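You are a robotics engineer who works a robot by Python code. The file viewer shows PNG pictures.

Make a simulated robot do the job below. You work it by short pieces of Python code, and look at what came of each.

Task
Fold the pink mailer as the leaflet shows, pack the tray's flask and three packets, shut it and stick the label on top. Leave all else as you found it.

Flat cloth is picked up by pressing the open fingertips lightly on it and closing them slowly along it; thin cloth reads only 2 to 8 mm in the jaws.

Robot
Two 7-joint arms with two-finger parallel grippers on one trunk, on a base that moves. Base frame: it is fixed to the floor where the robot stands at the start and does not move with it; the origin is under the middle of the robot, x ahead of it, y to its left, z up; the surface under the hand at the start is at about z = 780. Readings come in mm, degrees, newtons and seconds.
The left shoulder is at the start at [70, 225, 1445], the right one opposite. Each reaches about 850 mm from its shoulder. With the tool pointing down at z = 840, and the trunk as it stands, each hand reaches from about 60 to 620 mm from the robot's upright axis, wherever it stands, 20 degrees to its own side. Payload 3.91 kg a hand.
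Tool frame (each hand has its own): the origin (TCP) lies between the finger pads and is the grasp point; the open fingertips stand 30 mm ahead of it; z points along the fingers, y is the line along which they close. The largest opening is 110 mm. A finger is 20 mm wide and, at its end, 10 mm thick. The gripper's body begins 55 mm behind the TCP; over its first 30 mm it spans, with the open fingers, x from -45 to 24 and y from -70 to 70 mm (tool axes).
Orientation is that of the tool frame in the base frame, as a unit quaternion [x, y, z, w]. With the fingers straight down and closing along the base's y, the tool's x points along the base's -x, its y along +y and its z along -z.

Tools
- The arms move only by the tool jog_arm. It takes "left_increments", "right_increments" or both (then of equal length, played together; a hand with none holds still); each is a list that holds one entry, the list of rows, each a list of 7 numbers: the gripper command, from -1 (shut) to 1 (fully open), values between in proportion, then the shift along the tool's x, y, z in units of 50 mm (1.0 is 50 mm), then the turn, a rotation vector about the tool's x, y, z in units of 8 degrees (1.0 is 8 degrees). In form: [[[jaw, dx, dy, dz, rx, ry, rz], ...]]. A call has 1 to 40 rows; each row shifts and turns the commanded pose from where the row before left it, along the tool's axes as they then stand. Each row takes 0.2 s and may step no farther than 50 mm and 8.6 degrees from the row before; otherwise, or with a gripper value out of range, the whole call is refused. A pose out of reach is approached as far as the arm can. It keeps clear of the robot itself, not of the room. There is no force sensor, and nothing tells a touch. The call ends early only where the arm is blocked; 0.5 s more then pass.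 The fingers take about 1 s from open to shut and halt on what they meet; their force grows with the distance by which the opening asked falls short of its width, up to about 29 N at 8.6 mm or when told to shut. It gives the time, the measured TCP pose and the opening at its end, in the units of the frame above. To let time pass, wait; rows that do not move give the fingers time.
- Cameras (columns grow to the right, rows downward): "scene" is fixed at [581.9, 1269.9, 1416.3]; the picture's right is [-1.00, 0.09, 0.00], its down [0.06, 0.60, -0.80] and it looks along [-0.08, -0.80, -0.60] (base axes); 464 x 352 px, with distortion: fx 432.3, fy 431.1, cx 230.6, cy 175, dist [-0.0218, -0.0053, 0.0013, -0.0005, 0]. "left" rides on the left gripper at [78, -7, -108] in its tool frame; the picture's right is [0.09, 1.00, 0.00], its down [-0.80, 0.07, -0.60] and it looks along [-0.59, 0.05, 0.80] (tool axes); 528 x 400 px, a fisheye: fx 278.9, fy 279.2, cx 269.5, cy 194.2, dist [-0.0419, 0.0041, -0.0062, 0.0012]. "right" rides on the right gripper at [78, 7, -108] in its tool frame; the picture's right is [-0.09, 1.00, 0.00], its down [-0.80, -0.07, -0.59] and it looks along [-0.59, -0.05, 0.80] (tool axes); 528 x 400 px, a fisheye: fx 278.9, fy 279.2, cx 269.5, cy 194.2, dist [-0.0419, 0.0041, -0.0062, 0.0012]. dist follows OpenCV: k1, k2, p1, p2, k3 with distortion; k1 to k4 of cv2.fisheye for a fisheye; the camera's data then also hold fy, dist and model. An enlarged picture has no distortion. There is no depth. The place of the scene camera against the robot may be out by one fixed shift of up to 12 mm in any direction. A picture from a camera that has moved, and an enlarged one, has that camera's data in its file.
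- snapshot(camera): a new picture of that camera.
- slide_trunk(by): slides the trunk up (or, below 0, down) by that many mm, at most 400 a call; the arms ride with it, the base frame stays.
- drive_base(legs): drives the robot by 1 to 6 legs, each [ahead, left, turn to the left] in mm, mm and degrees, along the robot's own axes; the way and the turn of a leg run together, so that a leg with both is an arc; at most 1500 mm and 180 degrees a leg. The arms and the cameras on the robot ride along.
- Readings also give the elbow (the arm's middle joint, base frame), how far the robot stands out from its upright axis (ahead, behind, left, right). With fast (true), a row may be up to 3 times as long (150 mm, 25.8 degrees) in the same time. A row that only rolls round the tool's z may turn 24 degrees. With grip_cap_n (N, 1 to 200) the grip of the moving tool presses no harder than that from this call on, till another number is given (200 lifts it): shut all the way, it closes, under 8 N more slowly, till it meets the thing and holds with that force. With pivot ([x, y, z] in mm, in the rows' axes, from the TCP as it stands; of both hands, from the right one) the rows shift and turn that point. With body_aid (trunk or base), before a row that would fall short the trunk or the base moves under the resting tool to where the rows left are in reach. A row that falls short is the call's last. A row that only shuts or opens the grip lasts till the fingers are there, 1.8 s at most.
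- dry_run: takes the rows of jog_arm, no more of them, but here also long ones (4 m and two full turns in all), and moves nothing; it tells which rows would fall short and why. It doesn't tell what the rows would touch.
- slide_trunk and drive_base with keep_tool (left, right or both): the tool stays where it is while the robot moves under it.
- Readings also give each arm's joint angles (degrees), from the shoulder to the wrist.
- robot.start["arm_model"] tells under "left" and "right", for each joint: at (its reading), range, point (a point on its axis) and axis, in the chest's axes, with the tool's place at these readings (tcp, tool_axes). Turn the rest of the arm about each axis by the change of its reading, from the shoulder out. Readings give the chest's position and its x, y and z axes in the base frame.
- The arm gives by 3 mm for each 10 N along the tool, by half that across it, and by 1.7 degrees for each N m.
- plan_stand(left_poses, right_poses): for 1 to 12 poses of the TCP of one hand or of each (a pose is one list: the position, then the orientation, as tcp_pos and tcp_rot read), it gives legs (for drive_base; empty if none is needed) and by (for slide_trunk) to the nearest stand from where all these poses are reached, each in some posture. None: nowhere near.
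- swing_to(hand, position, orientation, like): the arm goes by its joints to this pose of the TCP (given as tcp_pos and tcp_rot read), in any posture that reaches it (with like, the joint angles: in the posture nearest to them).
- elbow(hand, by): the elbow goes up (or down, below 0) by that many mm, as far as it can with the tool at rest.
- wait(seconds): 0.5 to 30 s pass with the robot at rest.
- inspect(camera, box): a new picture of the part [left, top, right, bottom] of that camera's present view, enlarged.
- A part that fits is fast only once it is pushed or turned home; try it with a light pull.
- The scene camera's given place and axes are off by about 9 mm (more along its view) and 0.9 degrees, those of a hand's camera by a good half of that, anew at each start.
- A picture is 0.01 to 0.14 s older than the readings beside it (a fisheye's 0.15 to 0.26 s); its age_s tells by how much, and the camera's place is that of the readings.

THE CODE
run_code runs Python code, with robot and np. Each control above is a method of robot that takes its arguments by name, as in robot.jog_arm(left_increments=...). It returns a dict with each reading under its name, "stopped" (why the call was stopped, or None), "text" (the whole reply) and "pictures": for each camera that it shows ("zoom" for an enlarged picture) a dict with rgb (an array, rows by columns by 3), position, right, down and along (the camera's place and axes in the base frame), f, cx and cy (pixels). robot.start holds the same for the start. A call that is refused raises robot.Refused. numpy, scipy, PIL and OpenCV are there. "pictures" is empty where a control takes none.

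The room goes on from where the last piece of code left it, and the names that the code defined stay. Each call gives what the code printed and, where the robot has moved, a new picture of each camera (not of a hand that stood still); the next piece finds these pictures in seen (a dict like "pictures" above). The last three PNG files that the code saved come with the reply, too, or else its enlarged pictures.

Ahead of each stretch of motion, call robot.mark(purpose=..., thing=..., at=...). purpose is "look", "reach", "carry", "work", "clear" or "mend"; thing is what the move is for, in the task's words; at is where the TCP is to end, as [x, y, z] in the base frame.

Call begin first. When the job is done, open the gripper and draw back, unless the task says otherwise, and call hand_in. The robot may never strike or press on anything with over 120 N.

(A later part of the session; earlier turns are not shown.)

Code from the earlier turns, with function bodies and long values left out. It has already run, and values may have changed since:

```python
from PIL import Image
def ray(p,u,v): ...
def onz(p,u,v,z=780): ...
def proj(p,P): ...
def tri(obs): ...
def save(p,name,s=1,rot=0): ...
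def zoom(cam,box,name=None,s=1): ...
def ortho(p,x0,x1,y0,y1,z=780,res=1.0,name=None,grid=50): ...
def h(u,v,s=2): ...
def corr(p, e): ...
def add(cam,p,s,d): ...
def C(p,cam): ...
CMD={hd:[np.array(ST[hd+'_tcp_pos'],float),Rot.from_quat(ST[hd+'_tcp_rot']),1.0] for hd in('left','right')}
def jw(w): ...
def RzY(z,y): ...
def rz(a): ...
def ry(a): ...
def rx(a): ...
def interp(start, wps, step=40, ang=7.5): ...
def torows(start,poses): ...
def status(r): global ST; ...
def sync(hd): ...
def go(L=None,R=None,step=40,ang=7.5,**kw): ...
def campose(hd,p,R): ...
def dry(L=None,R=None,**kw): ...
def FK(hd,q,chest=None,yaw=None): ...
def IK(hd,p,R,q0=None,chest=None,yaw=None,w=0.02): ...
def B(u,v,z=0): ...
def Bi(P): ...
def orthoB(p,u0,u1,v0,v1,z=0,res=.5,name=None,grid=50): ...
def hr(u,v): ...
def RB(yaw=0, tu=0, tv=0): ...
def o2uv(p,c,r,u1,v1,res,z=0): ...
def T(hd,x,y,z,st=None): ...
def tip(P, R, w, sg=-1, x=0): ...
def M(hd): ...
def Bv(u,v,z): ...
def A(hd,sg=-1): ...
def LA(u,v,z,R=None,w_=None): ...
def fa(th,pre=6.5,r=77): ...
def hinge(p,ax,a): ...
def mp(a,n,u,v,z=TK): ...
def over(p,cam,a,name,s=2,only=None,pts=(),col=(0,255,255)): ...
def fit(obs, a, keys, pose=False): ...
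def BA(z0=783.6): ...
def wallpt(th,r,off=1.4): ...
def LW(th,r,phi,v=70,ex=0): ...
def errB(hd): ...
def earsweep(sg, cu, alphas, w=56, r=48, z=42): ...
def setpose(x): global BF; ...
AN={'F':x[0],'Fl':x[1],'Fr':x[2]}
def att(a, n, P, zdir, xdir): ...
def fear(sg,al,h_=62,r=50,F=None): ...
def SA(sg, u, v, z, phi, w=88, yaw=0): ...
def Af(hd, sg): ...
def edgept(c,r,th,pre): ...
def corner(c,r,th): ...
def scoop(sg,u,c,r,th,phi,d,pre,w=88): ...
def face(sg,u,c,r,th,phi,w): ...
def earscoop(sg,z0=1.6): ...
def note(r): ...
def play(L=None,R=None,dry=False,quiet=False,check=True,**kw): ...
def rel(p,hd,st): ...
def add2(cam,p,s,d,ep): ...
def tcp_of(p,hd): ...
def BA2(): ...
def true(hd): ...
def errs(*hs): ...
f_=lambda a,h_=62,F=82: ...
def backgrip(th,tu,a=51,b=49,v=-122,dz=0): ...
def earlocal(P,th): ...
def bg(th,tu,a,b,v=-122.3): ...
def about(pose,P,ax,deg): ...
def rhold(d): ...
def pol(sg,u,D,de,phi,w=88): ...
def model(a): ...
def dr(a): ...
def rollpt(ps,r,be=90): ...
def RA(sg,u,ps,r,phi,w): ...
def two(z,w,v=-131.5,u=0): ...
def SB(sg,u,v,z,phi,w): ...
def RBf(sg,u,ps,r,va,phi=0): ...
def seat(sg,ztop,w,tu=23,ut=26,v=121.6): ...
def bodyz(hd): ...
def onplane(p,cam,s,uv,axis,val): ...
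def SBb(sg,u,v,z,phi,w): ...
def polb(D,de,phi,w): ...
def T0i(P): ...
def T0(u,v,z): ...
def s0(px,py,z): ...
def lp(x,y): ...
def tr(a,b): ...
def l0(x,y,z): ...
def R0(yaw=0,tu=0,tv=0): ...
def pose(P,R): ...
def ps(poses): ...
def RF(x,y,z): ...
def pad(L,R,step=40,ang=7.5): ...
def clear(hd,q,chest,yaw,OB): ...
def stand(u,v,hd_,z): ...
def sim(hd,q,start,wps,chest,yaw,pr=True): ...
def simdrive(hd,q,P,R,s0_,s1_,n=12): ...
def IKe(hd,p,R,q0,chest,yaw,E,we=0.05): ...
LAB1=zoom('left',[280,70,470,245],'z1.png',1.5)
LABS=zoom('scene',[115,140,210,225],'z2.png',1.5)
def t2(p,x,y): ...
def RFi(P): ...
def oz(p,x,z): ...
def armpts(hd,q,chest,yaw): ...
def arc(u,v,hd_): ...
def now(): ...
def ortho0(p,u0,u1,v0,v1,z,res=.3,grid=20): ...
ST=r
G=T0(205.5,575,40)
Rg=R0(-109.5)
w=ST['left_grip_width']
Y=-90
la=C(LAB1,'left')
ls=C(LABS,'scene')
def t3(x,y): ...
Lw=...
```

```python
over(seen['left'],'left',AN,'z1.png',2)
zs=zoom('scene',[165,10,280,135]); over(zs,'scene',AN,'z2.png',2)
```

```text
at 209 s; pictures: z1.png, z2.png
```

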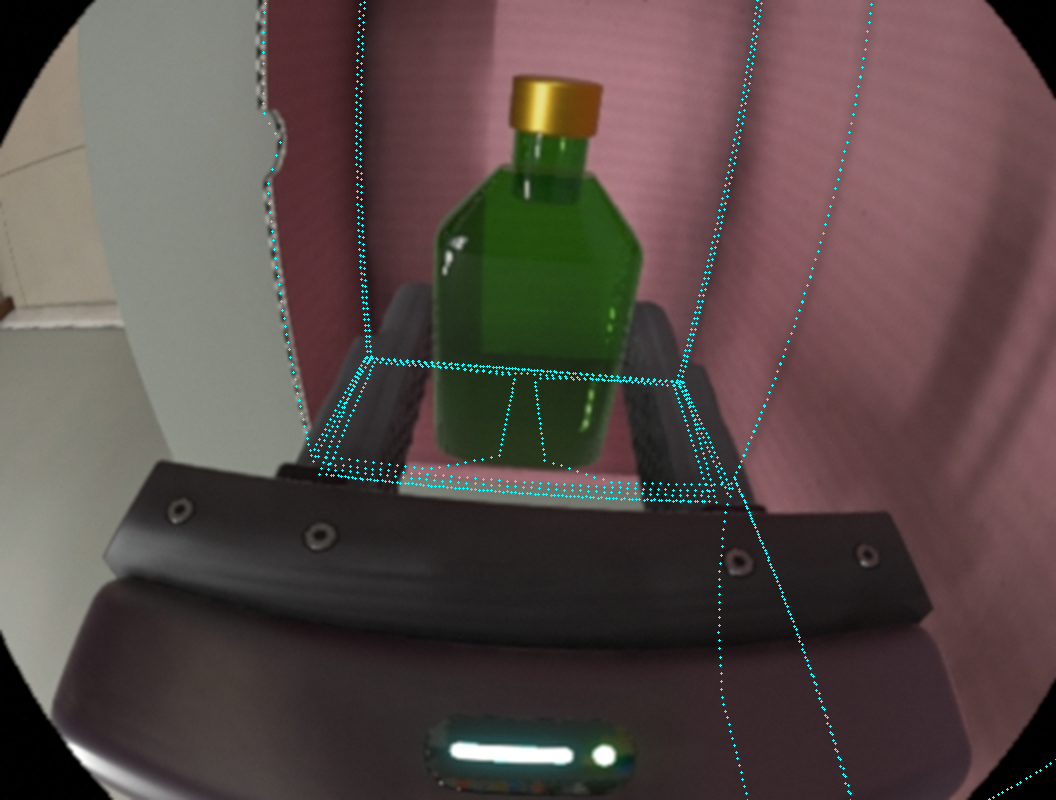

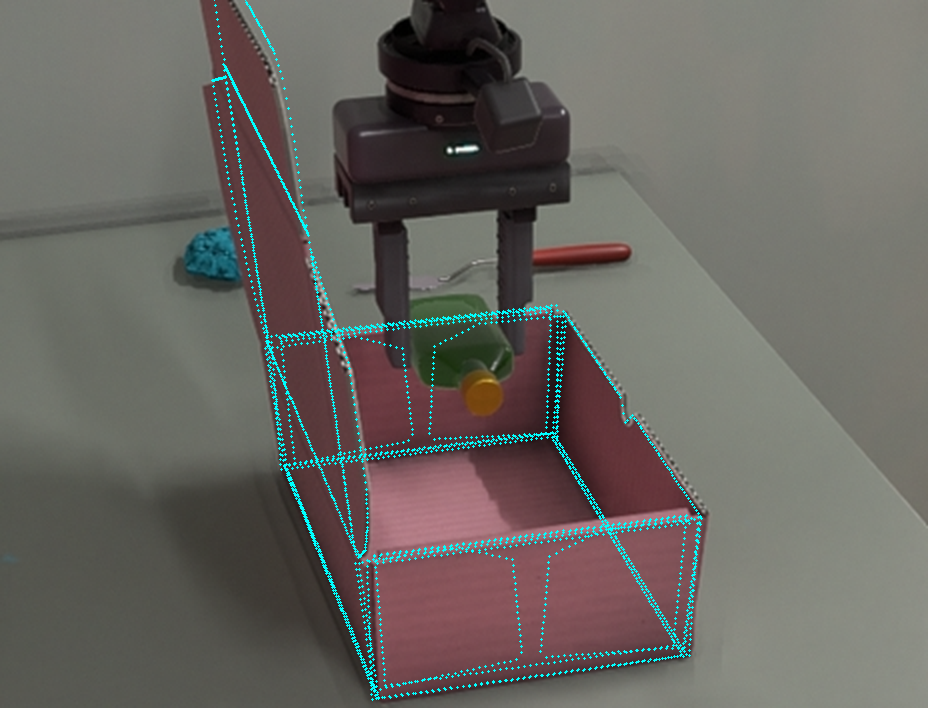

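```python
Pf=B(14,-42,36.3)
r=go(L=[(B(9,-43,85),RB(Y),-1,1),(B(14,-42,48),RB(Y),-1,1),(Pf,RB(Y),-1,1)])
errs('left')
print(seen['left']['age_s'] if 'age_s' in seen['left'] else '')
```

```text
left [515.4  91.5 817.7] err [-1.6 -5.3  0.9] [-0.1 -0.1 -0.2] w 49.5 J [  83    8 -126   27  -64   28   91]
right [-143.2  156.1  759.1] err [-1.4  0.4 -0.5] [ 0.1 -0.1  0. ] w 30.2 J [  50   79 -104  130  -48  -38  128]
t 209.9 stopped None base [-50.0, 480.2, -53.9] chest [-49.2, 477.7, 1224.1]
left at [ 12.2 -46.6  37.5] err [-1.8 -4.6  1.2] [ 0.1 -0.1 -0.3] read err [-2.4 -5.   0.9] w 49.5
0.169
at 210 s; pictures: scene, left
```

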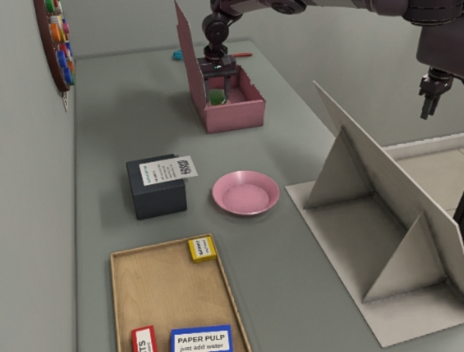

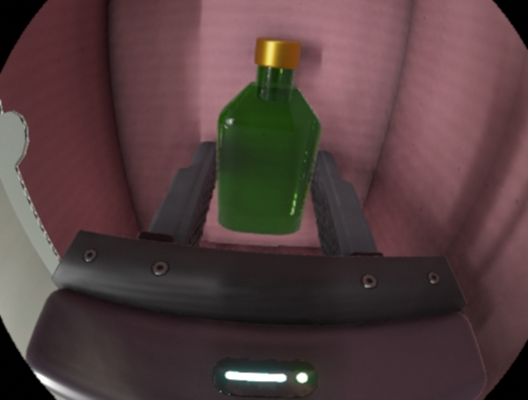

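```python
back=[(T0(-60,110,125),RB(Y),jw(56)),(T0(-42,205,128),RB(-90),jw(52)),(T0(75,390,125),R0(-90),jw(48))]
Lw=[(Pf,RB(Y),jw(60),1),(B(9,-42,85),RB(Y),jw(60),1),(B(0,-25,122),RB(Y),jw(60),1)]+back+[(T0(255,690,75),R0(-91),jw(48))]
q=sim('left',ST['left_joint angles'],CMD['left'],Lw+[(T0(267,712,39),R0(-91),0)],*now())
print(dry(L=Lw+[(T0(267,712,39),R0(-91),jw(48))])['text'])
```

```text
[-40. -61.  36.] q [  82.    8. -127.   26.  -64.   29.   90.] err 0.0 elb [-147.  199.  393.] board 126/0 lid 7/4
[-45. -60.  85.] q [  89.   13. -122.   37.  -69.   25.   92.] err 0.0 elb [-124.  210.  431.] board 131/0 lid 11/4
[-54. -43. 122.] q [  95.   21. -118.   52.  -72.   20.   96.] err 0.0 elb [-94. 235. 462.] board 141/0 lid 21/4
[-60. 110. 125.] q [ 102.   53. -117.   97.  -72.    5.  107.] err 0.0 elb [ -9. 379. 477.] board 139/0 lid 30/4
[-42. 205. 128.] q [ 106.   72. -119.  112.  -76.   -0.  102.] err 0.0 elb [  0. 479. 466.] board 102/3 lid 26/4
[ 75. 390. 125.] q [  95.  106. -104.  105.  -82.   -4.   64.] err 0.0 elb [-61. 638. 434.] board 100/3 lid 39/4
[255. 690.  75.] q [  71.   91. -133.   30.  -47.   50.   24.] err 0.0 elb [-25. 579. 428.] board 111/0 lid 218/2
[267. 712.  39.] q [ 10.  81. -95.  18. -13.  62.  53.] err 0.0 elb [-30. 572. 378.] board 76/0 lid 386/0
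every row is in reach
at 210 s; pictures: scene
```

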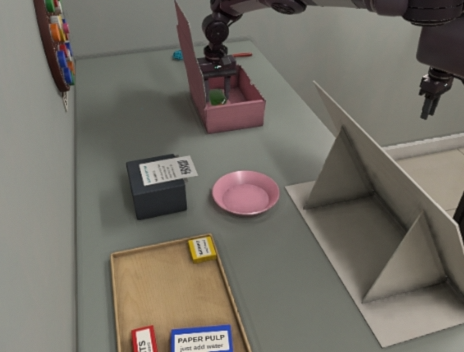

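```python
robot.mark(purpose="clear",thing="flask",at=list(Lw[2][0]))
r=go(L=Lw[:1],quiet=True)
robot.mark(purpose="reach",thing="red packet",at=list(T0(267,712,39)))
r=go(L=Lw[1:],step=45)
print(np.round(T0i(ST['left_elbow'])),np.round(T0i(true('left')[0]),1))
p=robot.snapshot(camera='left')['pictures']['left']; PB=zoom('left',[20,20,400,260])
Image.fromarray(ortho0(C(PB,'left'),105,320,650,800,22.5,res=.25,grid=10)).save('z1.png')
```

```text
left [672.2 889.7 856.7] err [0.  1.3 0.9] [-0.1 -0.1  0.2] w 48.2 J [  53   92 -113   33  -48   48   22]
right [-143.   156.9  759.4] err [-1.2  1.2 -0.2] [0. 0. 0.] w 30.2 J [  50   79 -103  131  -49  -38  129]
t 216.8 stopped None base [-50.0, 480.2, -53.9] chest [-47.2, 482.9, 1221.5]
[-25. 585. 432.] [257.5 692.4  76.6]
at 217 s; pictures: scene, left, z1.png
```

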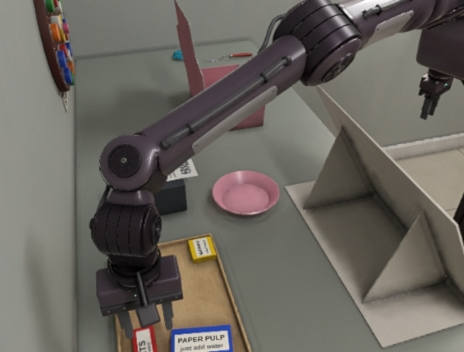

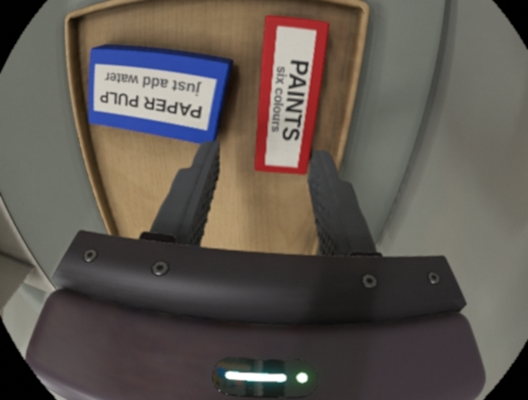

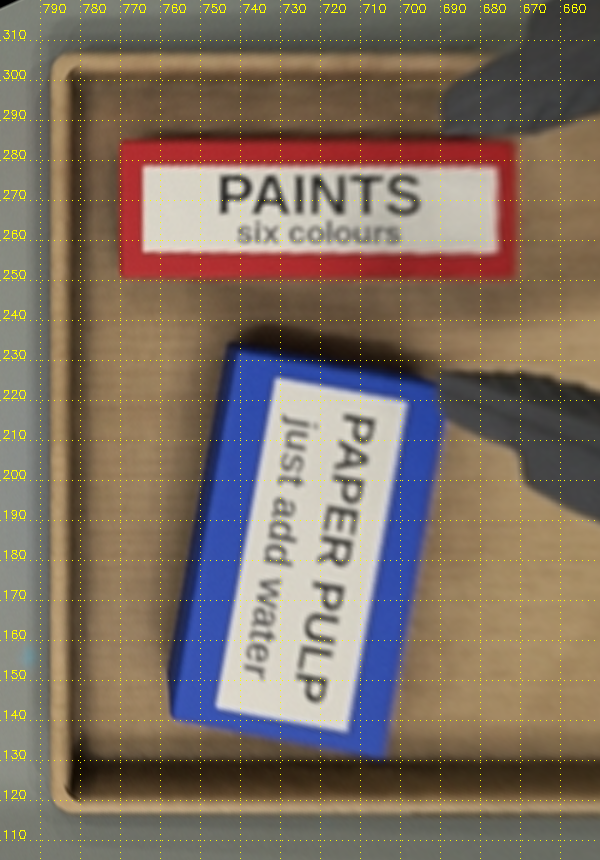

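```python
def aim(hd,target):
    # commanded position that puts the true TCP on target, from the present offset
    return np.array(target)-(true(hd)[0]-CMD[hd][0])
Rg=R0(-90)
r=go(L=[(aim('left',T0(268,711,58)),Rg,jw(43),1)],quiet=True); print(np.round(T0i(true('left')[0]),1))
G=aim('left',T0(268,712,39)); print(np.round(T0i(G),1))
r=go(L=[(G,Rg,jw(43),1)],quiet=True); t_=T0i(true('left')[0]); print(np.round(t_,1))
assert abs(t_[2]-39)<2.5
r=go(L=[(G,Rg,-1,1)],grip_cap_n=15)
print(np.round(T0i(true('left')[0]),1),np.round(T0i(ST['left_elbow'])))
```

```text
[266.7 712.   57.8]
[266.8 708.6  37.6]
[269.1 711.5  40.4]
left [682.  912.  819.2] err [1.5 3.2 0.8] [-0.2 -0.1 -0. ] w 34.1 J [  11   84 -102   24    2   60   67]
right [-141.9  155.7  759.3] err [-0.1  0.  -0.3] [0. 0. 0.] w 30.2 J [  49   79 -102  130  -48  -38  128]
t 220.3 stopped None base [-50.0, 480.2, -53.9] chest [-48.7, 483.1, 1224.8]
[269.9 711.3  39.6] [-26. 580. 393.]
at 220 s; pictures: scene, left
```

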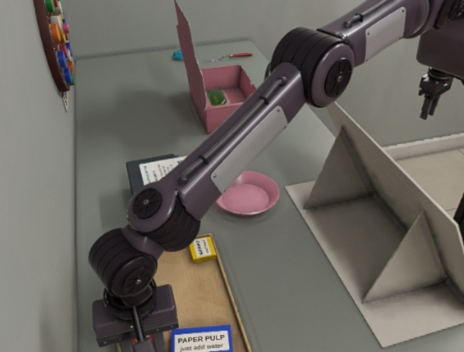

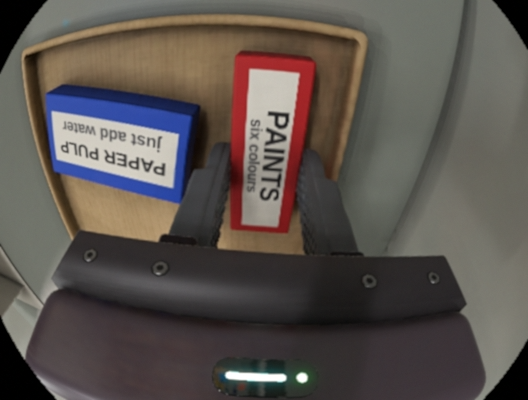

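```python
G=CMD['left'][0]
Lw=[(T0(260,700,68),Rg,-1,1),(T0(215,620,105),Rg,-1),(T0(60,380,132),R0(-90),-1),(T0(-55,200,130),RB(-90),-1),(T0(-85,100,125),RB(Y),-1),(B(-44,-40,118),RB(Y),-1)]
fin=[(B(-44,-40,36),RB(Y),-1)]
q=sim('left',ST['left_joint angles'],CMD['left'],Lw+fin,*now())
print(dry(L=Lw+fin,step=45)['text'])
```

```text
[260. 700.  68.] q [   7.   82. -124.   15.   52.   55.  115.] err 0.1 elb [-33. 591. 387.] board 82/0 lid 403/0
[215. 620. 105.] q [  18.   81. -145.    4.   82.   52.  148.] err 22.5 elb [-31. 584. 383.] board 77/0 lid 397/0
[ 60. 380. 132.] q [  54.   57. -130.    4.   82.  110.  170.] err 135.8 elb [-19. 442. 332.] board 46/0 lid 213/1
[-55. 200. 130.] q [  67.   30. -145.    4.   60.  110.  170.] err 159.8 elb [-68. 305. 327.] board 35/0 lid 10/4
[-85. 100. 125.] q [  71.   20. -145.    4.   49.  107.  170.] err 137.8 elb [-99. 260. 336.] board 46/0 lid -40/1
[-98. -57. 118.] q [  75.   11. -145.    4.   34.   95.  170.] err 87.8 elb [-133.  225.  352.] board 70/0 lid -45/1
[-98. -57.  36.] q [ 76.  -2. -85.   4. -78.  -6.  68.] err 37.7 elb [-198.  185.  372.] board 84/0 lid -40/1
every row is in reach
at 220 s; pictures: scene
```

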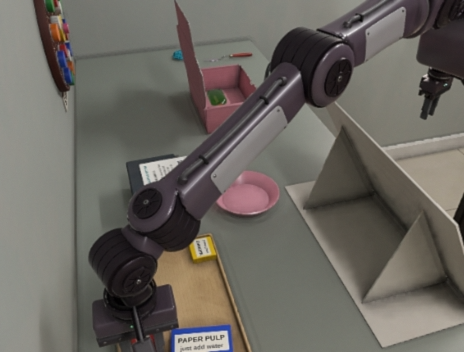

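```python
robot.mark(purpose="carry",thing="red packet",at=list(B(-44,-40,36)))
r=go(L=Lw[:2],step=45)
qn=ST['left_joint angles']; print(np.round(T0i(ST['left_elbow'])))
q=sim('left',qn,CMD['left'],Lw[2:]+fin,*now())
if qn[4]<-20 and qn[3]>40 and q[4]<-40:
    r=go(L=Lw[2:],step=45); errs('left')
    over(robot.snapshot(camera='left')['pictures']['left'],'left',AN,'z1.png',2,pts=[B(-44-17,-40,19),B(-44+17,-40,19),B(-44+30,-40,19),B(-44-30,-40,19)])
```

```text
left [647.  813.4 885.9] err [1.5 1.1 0.1] [ 0.2 -0.1 -0.1] w 34.1 J [ 54 107 -92  63 -60  25  27]
right [-141.8  155.6  759.3] err [ 0.  -0.1 -0.3] [0. 0. 0.] w 30.2 J [  49   79 -102  130  -48  -38  128]
t 222.6 stopped None base [-50.0, 480.2, -53.9] chest [-48.6, 482.9, 1224.8]
[-56. 638. 485.]
[ 60. 380. 132.] q [ 63. 105. -78. 110. -75.   2.  71.] err 0.0 elb [-53. 632. 475.] board 132/4 lid 171/2
[-55. 200. 130.] q [ 88.  71. -97. 112. -82.  -4. 103.] err 0.0 elb [  3. 476. 439.] board 91/3 lid 39/4
[-85. 100. 125.] q [ 88.  51. -97.  96. -82.  -2. 107.] err 0.0 elb [ -9. 372. 435.] board 115/1 lid 44/4
[-98. -57. 118.] q [  88.   17. -102.   47.  -80.    7.   94.] err 0.0 elb [-108.  225.  433.] board 115/0 lid 64/4
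[-98. -57.  36.] q [  80.   12. -106.   37.  -72.    8.   91.] err 0.0 elb [-131.  214.  389.] board 115/0 lid 64/4
left [457.5  88.5 896.6] err [-1.9 -1.  -1.9] [-0.2 -0.  -0.2] w 34.1 J [  94   18 -114   55  -73   16  102]
right [-143.4  155.   759.3] err [-1.6 -0.7 -0.3] [ 0.1 -0.1  0. ] w 30.2 J [  49   79 -103  131  -48  -38  128]
t 227.6 stopped None base [-50.0, 480.2, -53.9] chest [-47.4, 478.6, 1221.3]
left at [-44.6 -40.1 117.9] err [-0.6 -0.1 -0.1] [-0.  -0.  -0.3] read err [-2.  -0.7 -1.9] w 34.1
at 228 s; pictures: scene, left, z1.png
```

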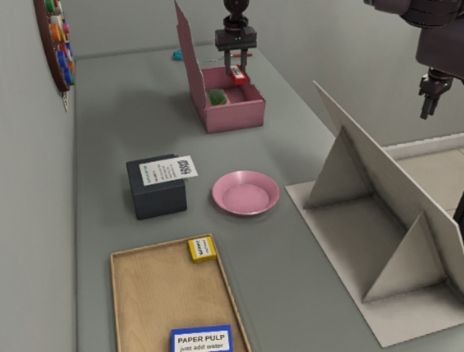

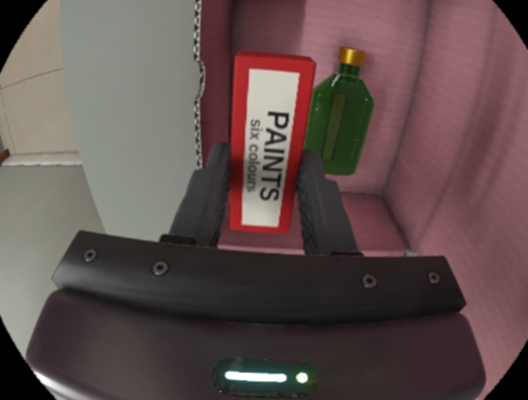

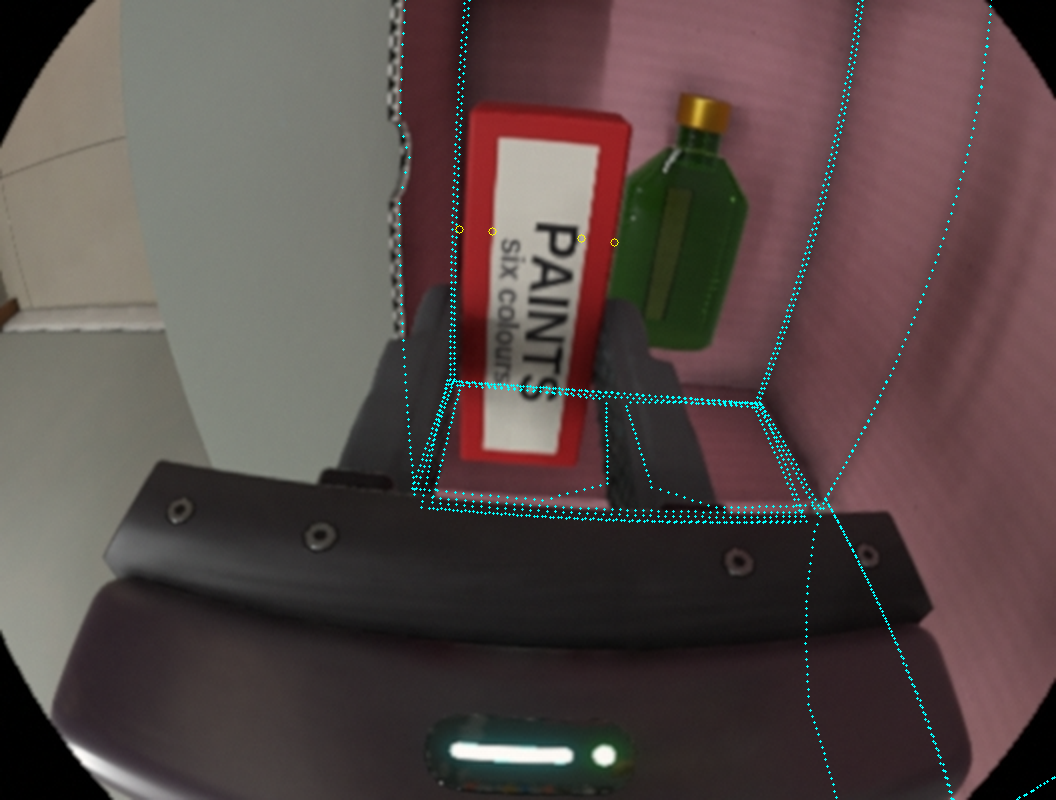

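```python
Pr=B(-46,-38,36)
r=go(L=[(B(-46,-39,75),RB(Y),-1,1),(B(-46,-38,47),RB(Y),-1,1),(Pr,RB(Y),-1,1)],quiet=True); errs('left')
e=true('left')[0]-Pr
assert abs(e[2])<3.5
robot.mark(purpose="clear",thing="red packet",at=list(B(-46,-38,120)))
r=go(L=[(Pr,RB(Y),jw(41),1)],quiet=True)
Rb=R0(-99.7)
Lw=[(B(-46,-38,80),RB(Y),jw(41),1),(B(-44,-25,120),RB(Y),jw(41),1),(T0(-75,110,125),RB(Y),jw(60)),(T0(-48,205,128),RB(-90),jw(80)),(T0(70,390,125),R0(-93),jw(102)),(T0(181,715,68),Rb,jw(103))]
robot.mark(purpose="reach",thing="blue packet",at=list(T0(181.5,723,39)))
r=go(L=Lw,step=45)
print(np.round(T0i(ST['left_elbow'])),np.round(T0i(true('left')[0]),1))
PB=zoom('left',[60,20,460,260])
Image.fromarray(ortho0(C(PB,'left'),105,260,670,790,22.5,res=.2,grid=10)).save('z1.png')
zs=zoom('scene',[165,10,280,135],'z2.png',1.5)
```

```text
left at [-46.7 -38.4  37.9] err [-0.7 -0.4  1.9] [-0.   0.1 -0.2] read err [-1.2  0.4 -0.1] w 34.1
left [593.8 900.8 843.8] err [-1.1  1.2 -5. ] [-0.2  0.1 -0. ] w 102.4 J [  67  112 -116   60  -50   30   11]
right [-143.   156.3  758. ] err [-1.2  0.6 -1.6] [0. 0. 0.] w 30.2 J [  50   79 -103  131  -49  -38  129]
t 235.9 stopped None base [-50.0, 480.2, -53.9] chest [-49.0, 482.0, 1220.7]
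[-79. 662. 470.] [181.2 717.1  65.1]
at 236 s; pictures: scene, left, z1.png, z2.png
```

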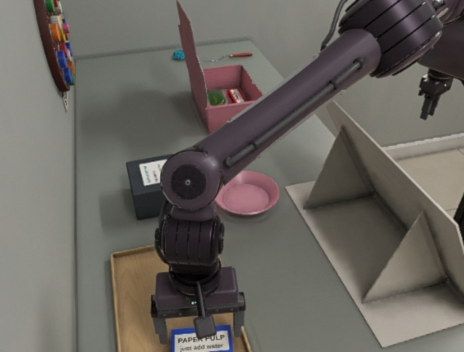

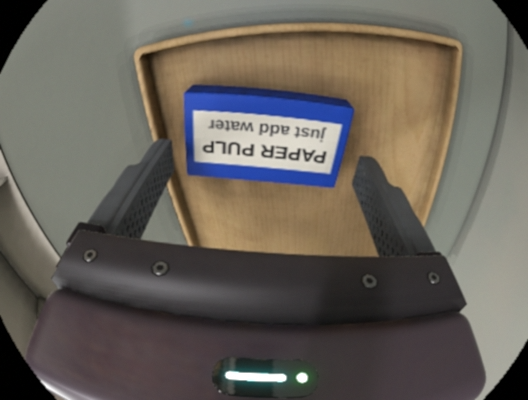

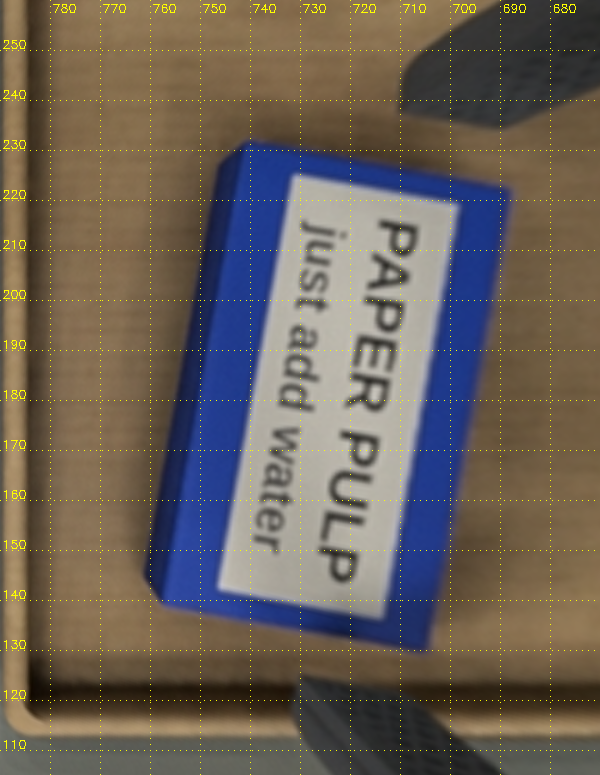

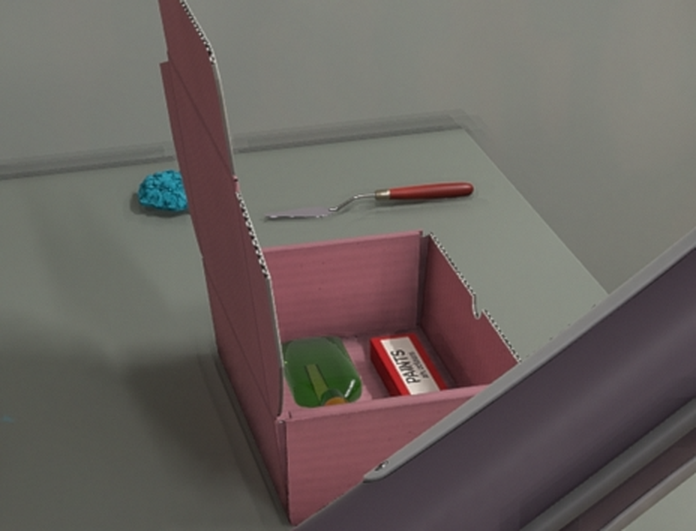

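```python
G=T0(180.8,721.5,41)
r=go(L=[(T0(180.8,721,56),Rb,jw(102),1),(G,Rb,jw(102),1)],quiet=True); t_=T0i(true('left')[0]); print(np.round(t_,1))
assert abs(t_[2]-39.5)<3.5 and abs(t_[0]-181)<3.5
r=go(L=[(G,Rb,-1,1)],grip_cap_n=15); zg=T0i(true('left')[0]); print(np.round(zg,1))
assert 89<ST['left_grip_width']<97
Lw=[(T0(179,712,75),Rb,-1,1),(T0(150,600,120),R0(-97),-1),(T0(50,380,135),R0(-93),-1),(T0(-50,205,130),RB(-90),-1),(B(-3,110,125),RB(Y),-1),(B(4,70,118),RB(Y),-1)]
q=sim('left',ST['left_joint angles'],CMD['left'],Lw,*now())
robot.mark(purpose="carry",thing="blue packet",at=list(B(8,66,36)))
r=go(L=Lw,step=45); errs('left')
over(robot.snapshot(camera='left')['pictures']['left'],'left',AN,'z1.png',2,pts=[B(8+a_*47,66+b_*27,19) for a_ in(-1,1) for b_ in (-1,1)])
```

```text
[181.3 721.9  40. ]
left [593.7 907.  818.5] err [ 0.2  1.  -3.3] [-0.2  0.1 -0.2] w 93.5 J [  71  108 -125   56  -44   32   14]
right [-142.5  155.9  758.2] err [-0.7  0.2 -1.4] [0. 0. 0.] w 30.2 J [  50   79 -103  131  -49  -38  129]
t 238.3 stopped None base [-50.0, 480.2, -53.9] chest [-48.8, 482.0, 1221.2]
[182.4 723.4  39.3]
[179. 712.  75.] q [  65.  113. -112.   61.  -53.   29.   11.] err 0.0 elb [-81. 664. 476.] board 143/0 lid 448/0
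[150. 600. 120.] q [ 65. 119. -93.  85. -65.  14.  25.] err 0.0 elb [-105.  683.  496.] board 146/1 lid 403/2
[ 50. 380. 135.] q [ 71. 106. -83. 113. -78.   0.  69.] err 0.0 elb [-57. 638. 464.] board 121/4 lid 170/2
[-50. 205. 130.] q [  93.   73. -102.  112.  -81.   -3.  102.] err 0.1 elb [  2. 482. 443.] board 91/3 lid 37/4
[-54.  92. 125.] q [  92.   51. -102.   90.  -80.    1.  102.] err 0.0 elb [-10. 369. 444.] board 120/0 lid 30/4
[-48.  52. 118.] q [  91.   43. -103.   79.  -78.    3.   99.] err 0.0 elb [-25. 331. 442.] board 118/0 lid 23/4
left [491.6 205.1 897.7] err [ 2.3 -0.7 -0.8] [ 0.2 -0.1 -0.1] w 93.3 J [  98   42 -115   82  -72    8  103]
right [-142.5  155.6  758.6] err [-0.7 -0.1 -1. ] [ 0.1 -0.1  0. ] w 30.2 J [  49   78 -103  130  -47  -38  128]
t 243.3 stopped None base [-50.0, 480.2, -53.9] chest [-49.6, 479.0, 1226.5]
left at [  8.3  69.7 118.8] err [ 4.3 -0.3  0.8] [ 0.2  0.1 -0.1] read err [ 2.2 -1.  -0.8] w 93.3
at 243 s; pictures: scene, left, z1.png
```

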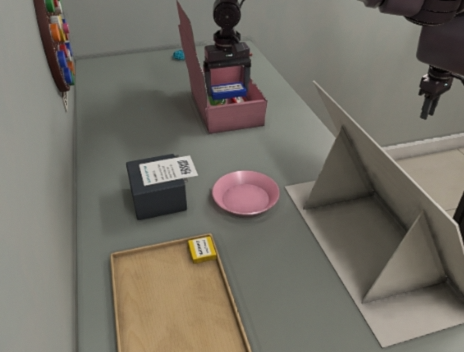

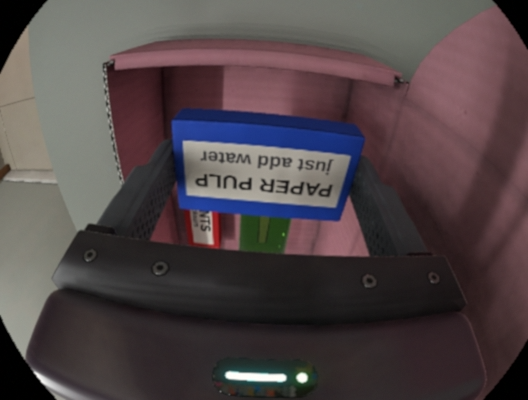

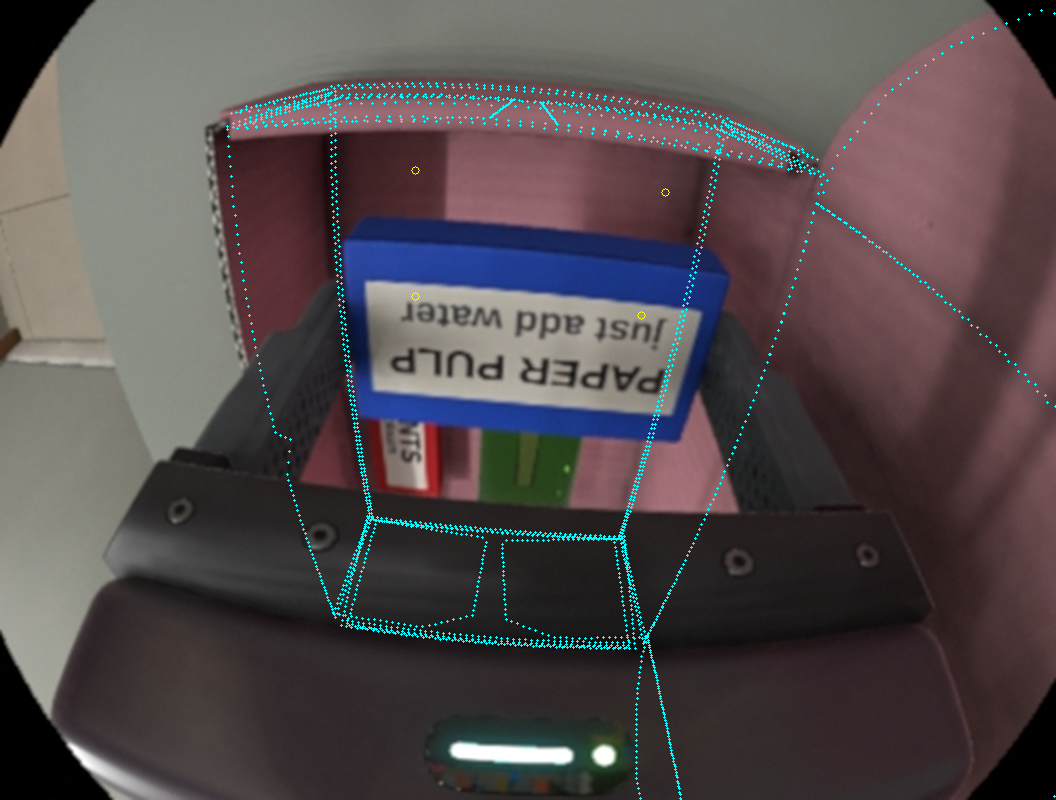

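```python
Pb=B(1,62,36)
r=go(L=[(B(0,64,78),RB(Y),-1,1),(B(1,62,47),RB(Y),-1,1),(Pb,RB(Y),-1,1)],quiet=True); errs('left')
tb=Bi(true('left')[0])
assert 34<tb[2]<39
robot.mark(purpose="clear",thing="blue packet",at=list(B(0,64,120)))
r=go(L=[(Pb,RB(Y),jw(102),1)],quiet=True)
Ry=R0(-90)
Lw=[(B(0,63,80),RB(Y),jw(102),1),(B(-2,75,120),RB(Y),jw(102),1),(T0(-48,205,128),RB(-90),jw(100)),(T0(60,390,125),Ry,jw(98)),(T0(140,505,95),Ry,jw(96)),(T0(159,526,65),Ry,jw(96))]
q=sim('left',ST['left_joint angles'],CMD['left'],Lw,*now())
robot.mark(purpose="reach",thing="yellow packet",at=list(T0(160,526,47)))
r=go(L=Lw,step=45)
print(np.round(T0i(ST['left_elbow'])),np.round(T0i(true('left')[0]),1))
PY=zoom('left',[130,80,330,240],'z3.png',1.5)
Image.fromarray(ortho0(C(PY,'left'),100,190,480,570,20,res=.12,grid=10)).save('z1.png')
zs=zoom('scene',[165,10,280,135],'z2.png',1.5)
```

```text
left at [ 3.  63.3 37.6] err [2.  1.3 1.6] [ 0.1  0.1 -0.1] read err [0.8 1.2 0.9] w 93.4
[-52.  45.  80.] q [  95.   39. -117.   78.  -67.    9.  103.] err 0.0 elb [-34. 311. 452.] board 119/0 lid 22/4
[-54.  57. 120.] q [ 100.   43. -116.   84.  -72.    9.  104.] err 0.0 elb [-27. 330. 471.] board 131/0 lid 26/4
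[-48. 205. 128.] q [ 106.   72. -118.  113.  -77.   -0.  103.] err 0.0 elb [  0. 479. 462.] board 98/3 lid 28/4
[ 60. 390. 125.] q [  92.  107. -101.  109.  -82.   -4.   66.] err 0.0 elb [-65. 644. 434.] board 94/3 lid 43/4
[140. 505.  95.] q [  89.  112. -104.   88.  -75.    1.   40.] err 0.0 elb [-84. 666. 438.] board 113/0 lid 211/2
[159. 526.  65.] q [  88.  110. -110.   81.  -68.    4.   36.] err 0.0 elb [-74. 655. 437.] board 115/0 lid 319/4
left [609.4 710.8 845.6] err [ 2.1  1.1 -0.2] [-0.2 -0.3 -0.2] w 96.2 J [  72  108 -103   83  -60    9   40]
right [-142.1  155.9  757.9] err [-0.3  0.2 -1.7] [0. 0. 0.] w 30.2 J [  50   78 -104  130  -48  -38  128]
t 250.6 stopped None base [-50.0, 480.2, -53.9] chest [-48.9, 482.6, 1226.6]
[-66. 647. 466.] [162.4 526.3  66.4]
at 251 s; pictures: scene, left, z3.png, z1.png, z2.png
```

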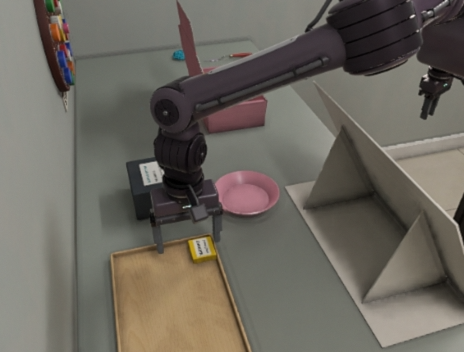

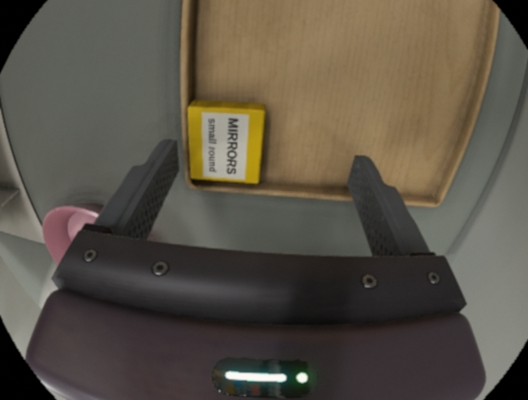

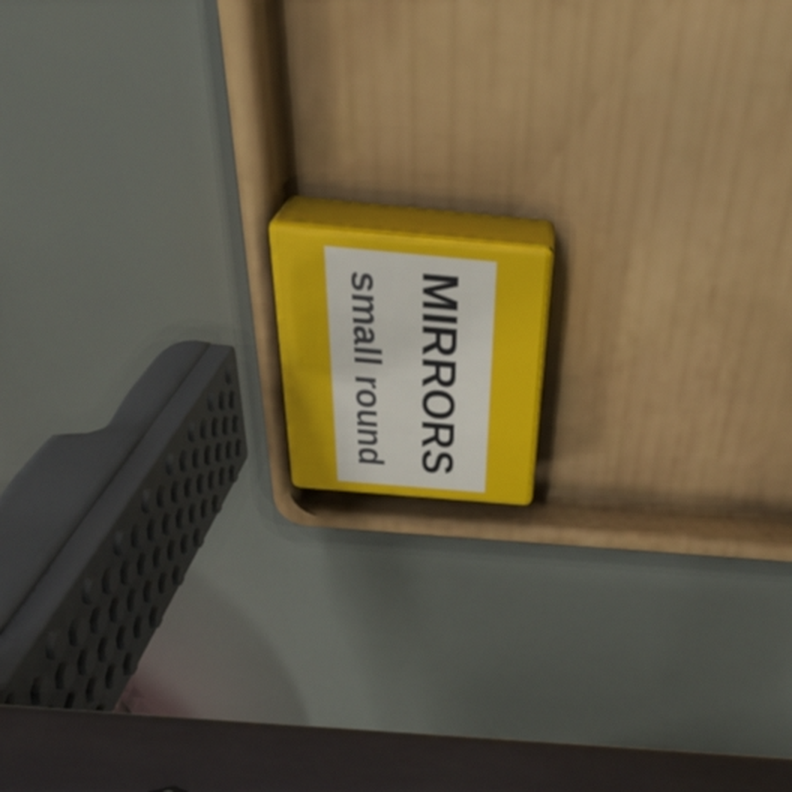

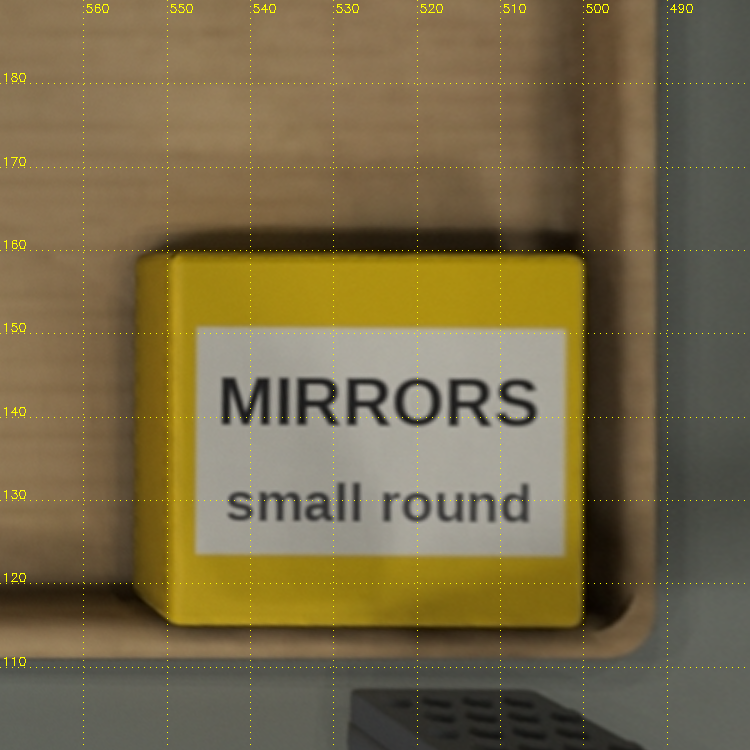

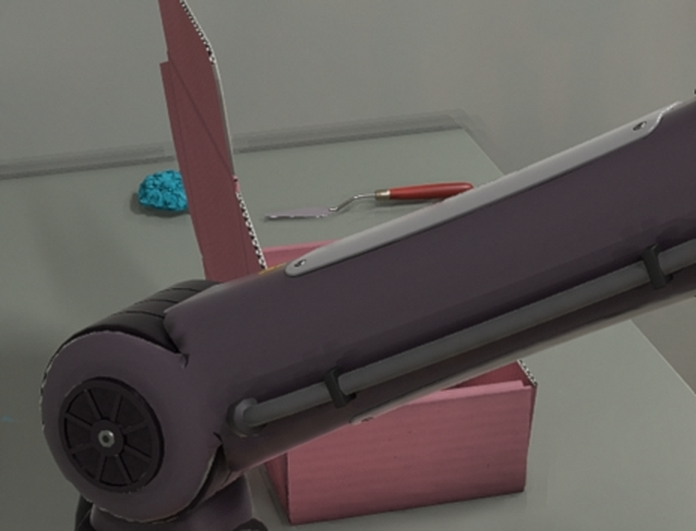

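```python
G=aim('left',T0(160.8,525,47.8))
r=go(L=[(G,Ry,jw(96),1)],quiet=True); print(np.round(T0i(G),1),np.round(T0i(true('left')[0]),1),np.round(T0i(ST['left_tcp_pos']),1))
PY2=zoom('left',[130,100,250,220],'z1.png',1.5)
PS=zoom('scene',[180,222,236,270],'z2.png',1.7)
```

```text
[157.4 524.7  46.4] [160.9 523.8  48. ] [159.6 522.7  46.7]
at 251 s; pictures: scene, left, z1.png, z2.png
```

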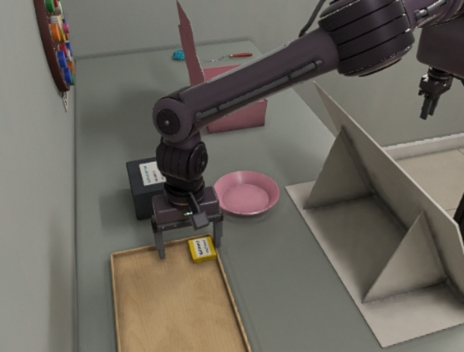

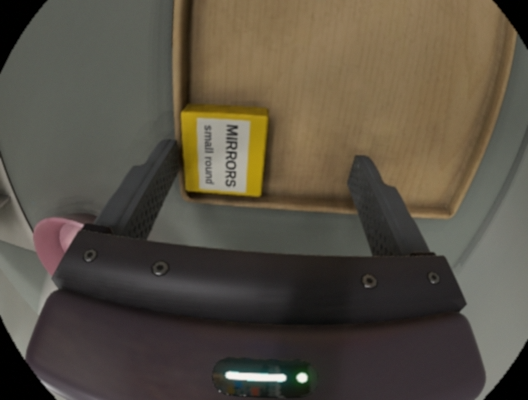

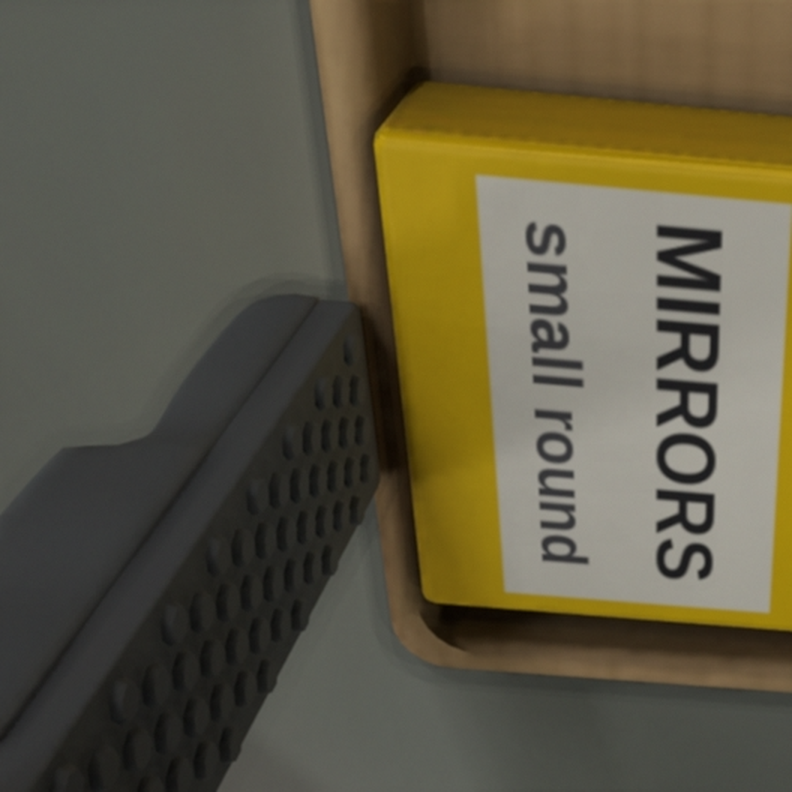

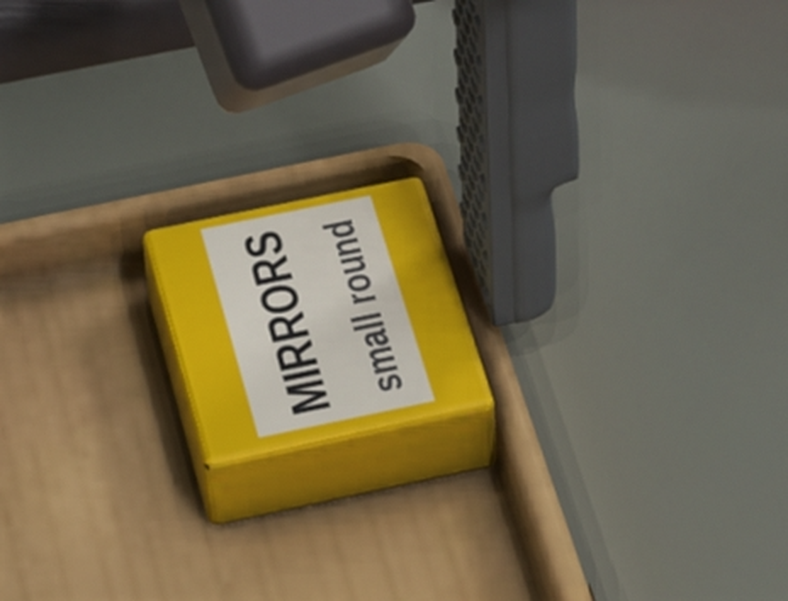

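```python
pa=C(PY2,'left'); pb=C(PS,'scene')
def t4(x,y):
    X,e=tri([(pa,*h(*x,1.5)),(pb,*h(*y,1.7))]); return np.round(T0i(X),1),np.round(e[0],1)
print('tip',t4((360,305),(495,324)))
print('label',t4((475,174),(435,402)),t4((504,592),(370,197)),t4((770,612),(201,230)))
print('bottom',t4((424,82),(491,464)))
```

```text
tip (array([110.6, 532.2,  16.4]), np.float64(0.5))
label (array([123.4, 547.3,  19.3]), np.float64(0.1)) (array([122.4, 500.3,  16.1]), np.float64(0.1)) (array([150.5, 503.2,  19.9]), np.float64(0.4))
bottom (array([115.9, 550.4,   6.3]), np.float64(0.2))
at 251 s; pictures: none, as the robot has not moved
```

```python
G=G+[0,0,-0.4]
robot.mark(purpose="work",thing="yellow packet (slide out of the corner)",at=list(G))
r=go(L=[(G,Ry,jw(82),1)],quiet=True,grip_cap_n=15); print(ST['left_grip_width'],np.round(T0i(true('left')[0]),1))
PS2=zoom('scene',[180,222,236,270],'z2.png',1.7)
```

```text
82.0 [160.6 523.8  46.2]
at 253 s; pictures: scene, left, z2.png
```

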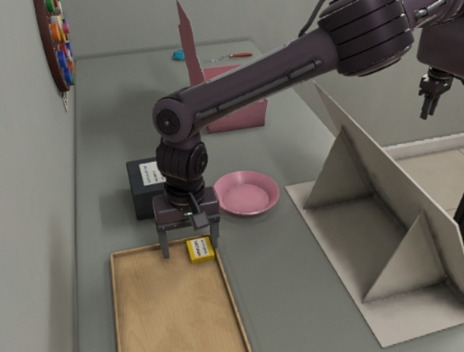

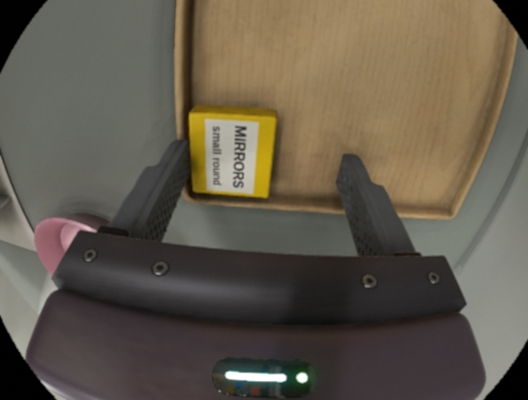

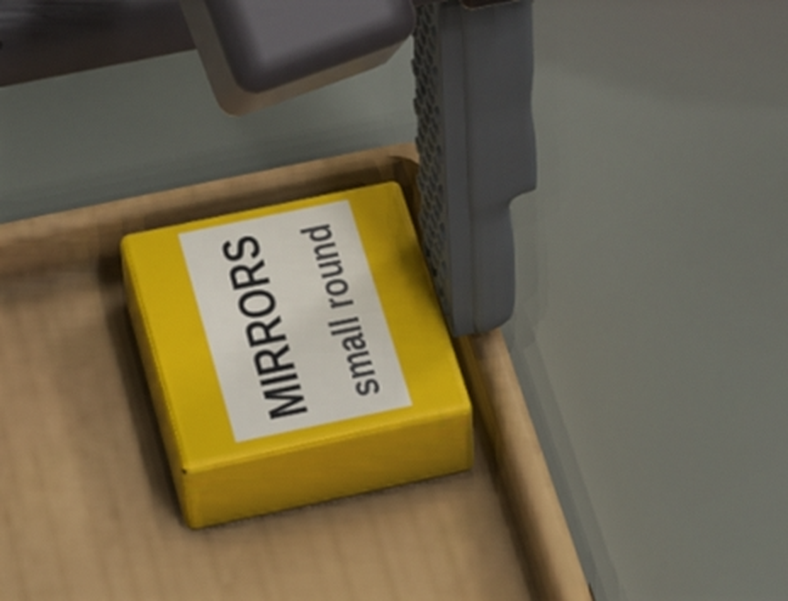

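```python
r=go(L=[(G,Ry,jw(52),1)],quiet=True); print(ST['left_grip_width'])
G2=G+[0,0,-7]
r=go(L=[(G2,Ry,jw(52),1),(G2,Ry,-1,1)],quiet=True); zg=T0i(true('left')[0]); print(np.round(zg,1),ST['left_grip_width'])
assert 41<ST['left_grip_width']<48 and zg[2]<42
Lw=[(T0(154,520,75),Ry,-1,1),(T0(125,480,115),Ry,-1),(T0(45,370,132),Ry,-1),(T0(-50,205,130),RB(-90),-1),(B(-3,100,125),RB(Y),-1),(B(0,64,112),RB(Y),-1)]
robot.mark(purpose="carry",thing="yellow packet",at=list(B(1,62,52)))
r=go(L=Lw,step=45); errs('left')
p=robot.snapshot(camera='left')['pictures']['left']
Image.fromarray(orthoB(C(p,'left'),-100,100,-60,140,z=19.3,res=.25,grid=20)).save('z1.png')
```

```text
52.0
[159.3 523.   39.8] 44.2
left [484.9 198.7 893.4] err [-1.4 -0.5  0.9] [0.2 0.  0.1] w 44.2 J [  96   41 -112   81  -72    7  103]
right [-143.8  155.   758.6] err [-2.  -0.7 -1. ] [ 0.1 -0.1  0. ] w 30.2 J [  50   79 -104  130  -48  -38  128]
t 259.8 stopped None base [-50.0, 480.2, -53.9] chest [-48.5, 480.6, 1223.6]
left at [ -0.6  64.4 113.4] err [-0.6  0.4  1.4] [0.2 0.1 0.1] read err [-1.5 -0.3  0.9] w 44.2
at 260 s; pictures: scene, left, z1.png
```

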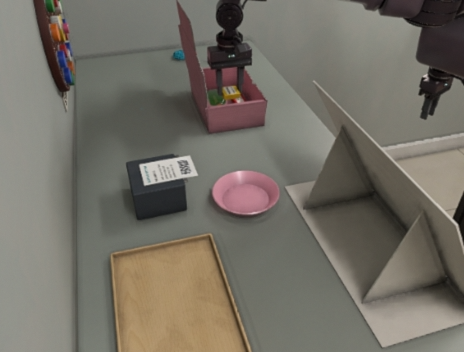

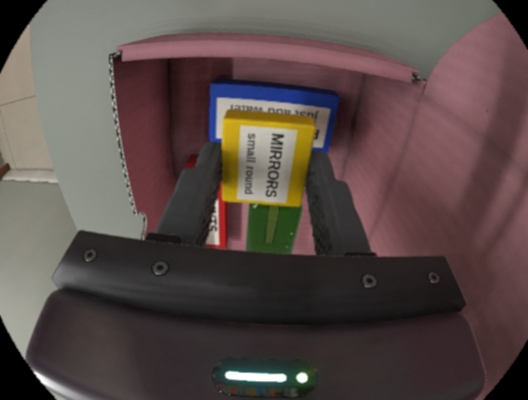

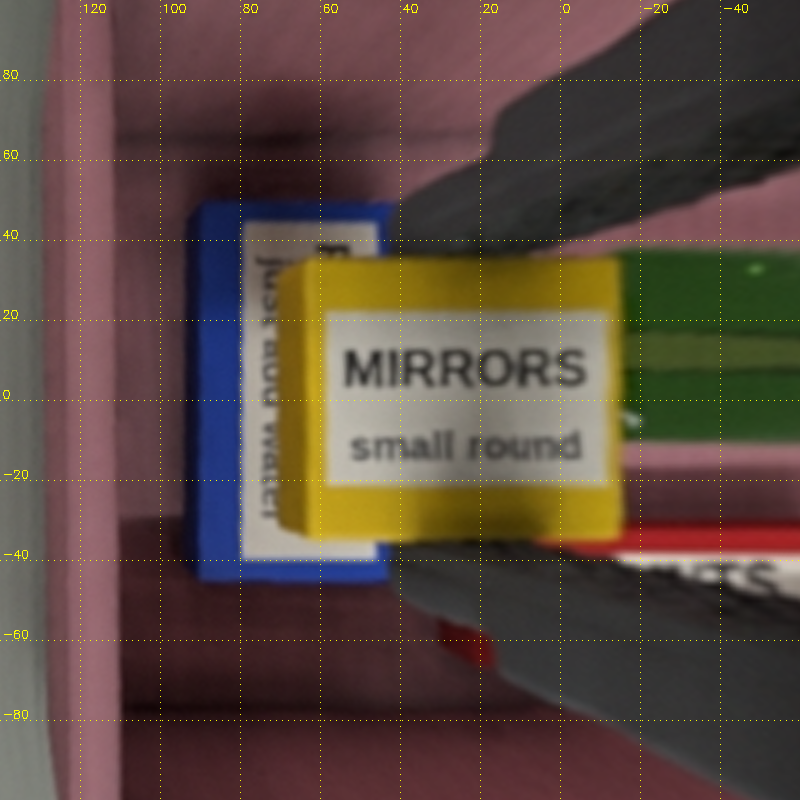

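```python
Py=B(2,61,51.8)
r=go(L=[(B(2,62,66),RB(Y),-1,1),(Py,RB(Y),-1,1)],quiet=True); errs('left')
robot.mark(purpose="clear",thing="yellow packet",at=list(B(-10,62,135)))
r=go(L=[(Py,RB(Y),jw(56),1)],quiet=True)
r=go(L=[(B(0,61,90),RB(Y),jw(56),1),(B(-10,62,135),RB(Y),jw(56),1)])
M_=model(AN)
for k in ('L','T','Dl'): print(k,np.round(M_[k][1],1).tolist())
```

```text
left at [ 1.8 60.5 54.7] err [-0.2 -0.5  2.9] [-0.  -0.1  0.1] read err [-0.7 -1.7  3.7] w 44.3
left [473.5 194.  914.9] err [-3.2 -1.6 -0.6] [0.1 0.1 0.1] w 56.1 J [  99   41 -113   83  -74    8  105]
right [-144.8  155.9  759. ] err [-3.   0.2 -0.6] [ 0.  -0.2  0.2] w 30.2 J [  50   78 -104  130  -47  -38  128]
t 262.5 stopped None base [-50.1, 480.2, -53.9] chest [-49.4, 479.0, 1226.4]
L [[157.5, -114.0], [312.0, -114.0], [312.0, 114.0], [157.5, 114.0]]
T [[312.0, -110.0], [362.0, -110.0], [377.0, -104.0], [383.0, -90.0], [383.0, 90.0], [377.0, 104.0], [362.0, 110.0], [312.0, 110.0]]
Dl [[158.5, 114.0], [162.0, 130.0], [177.0, 151.0], [198.0, 168.0], [224.0, 182.0], [281.0, 182.0], [305.0, 115.0]]
at 262 s; pictures: scene, left
```

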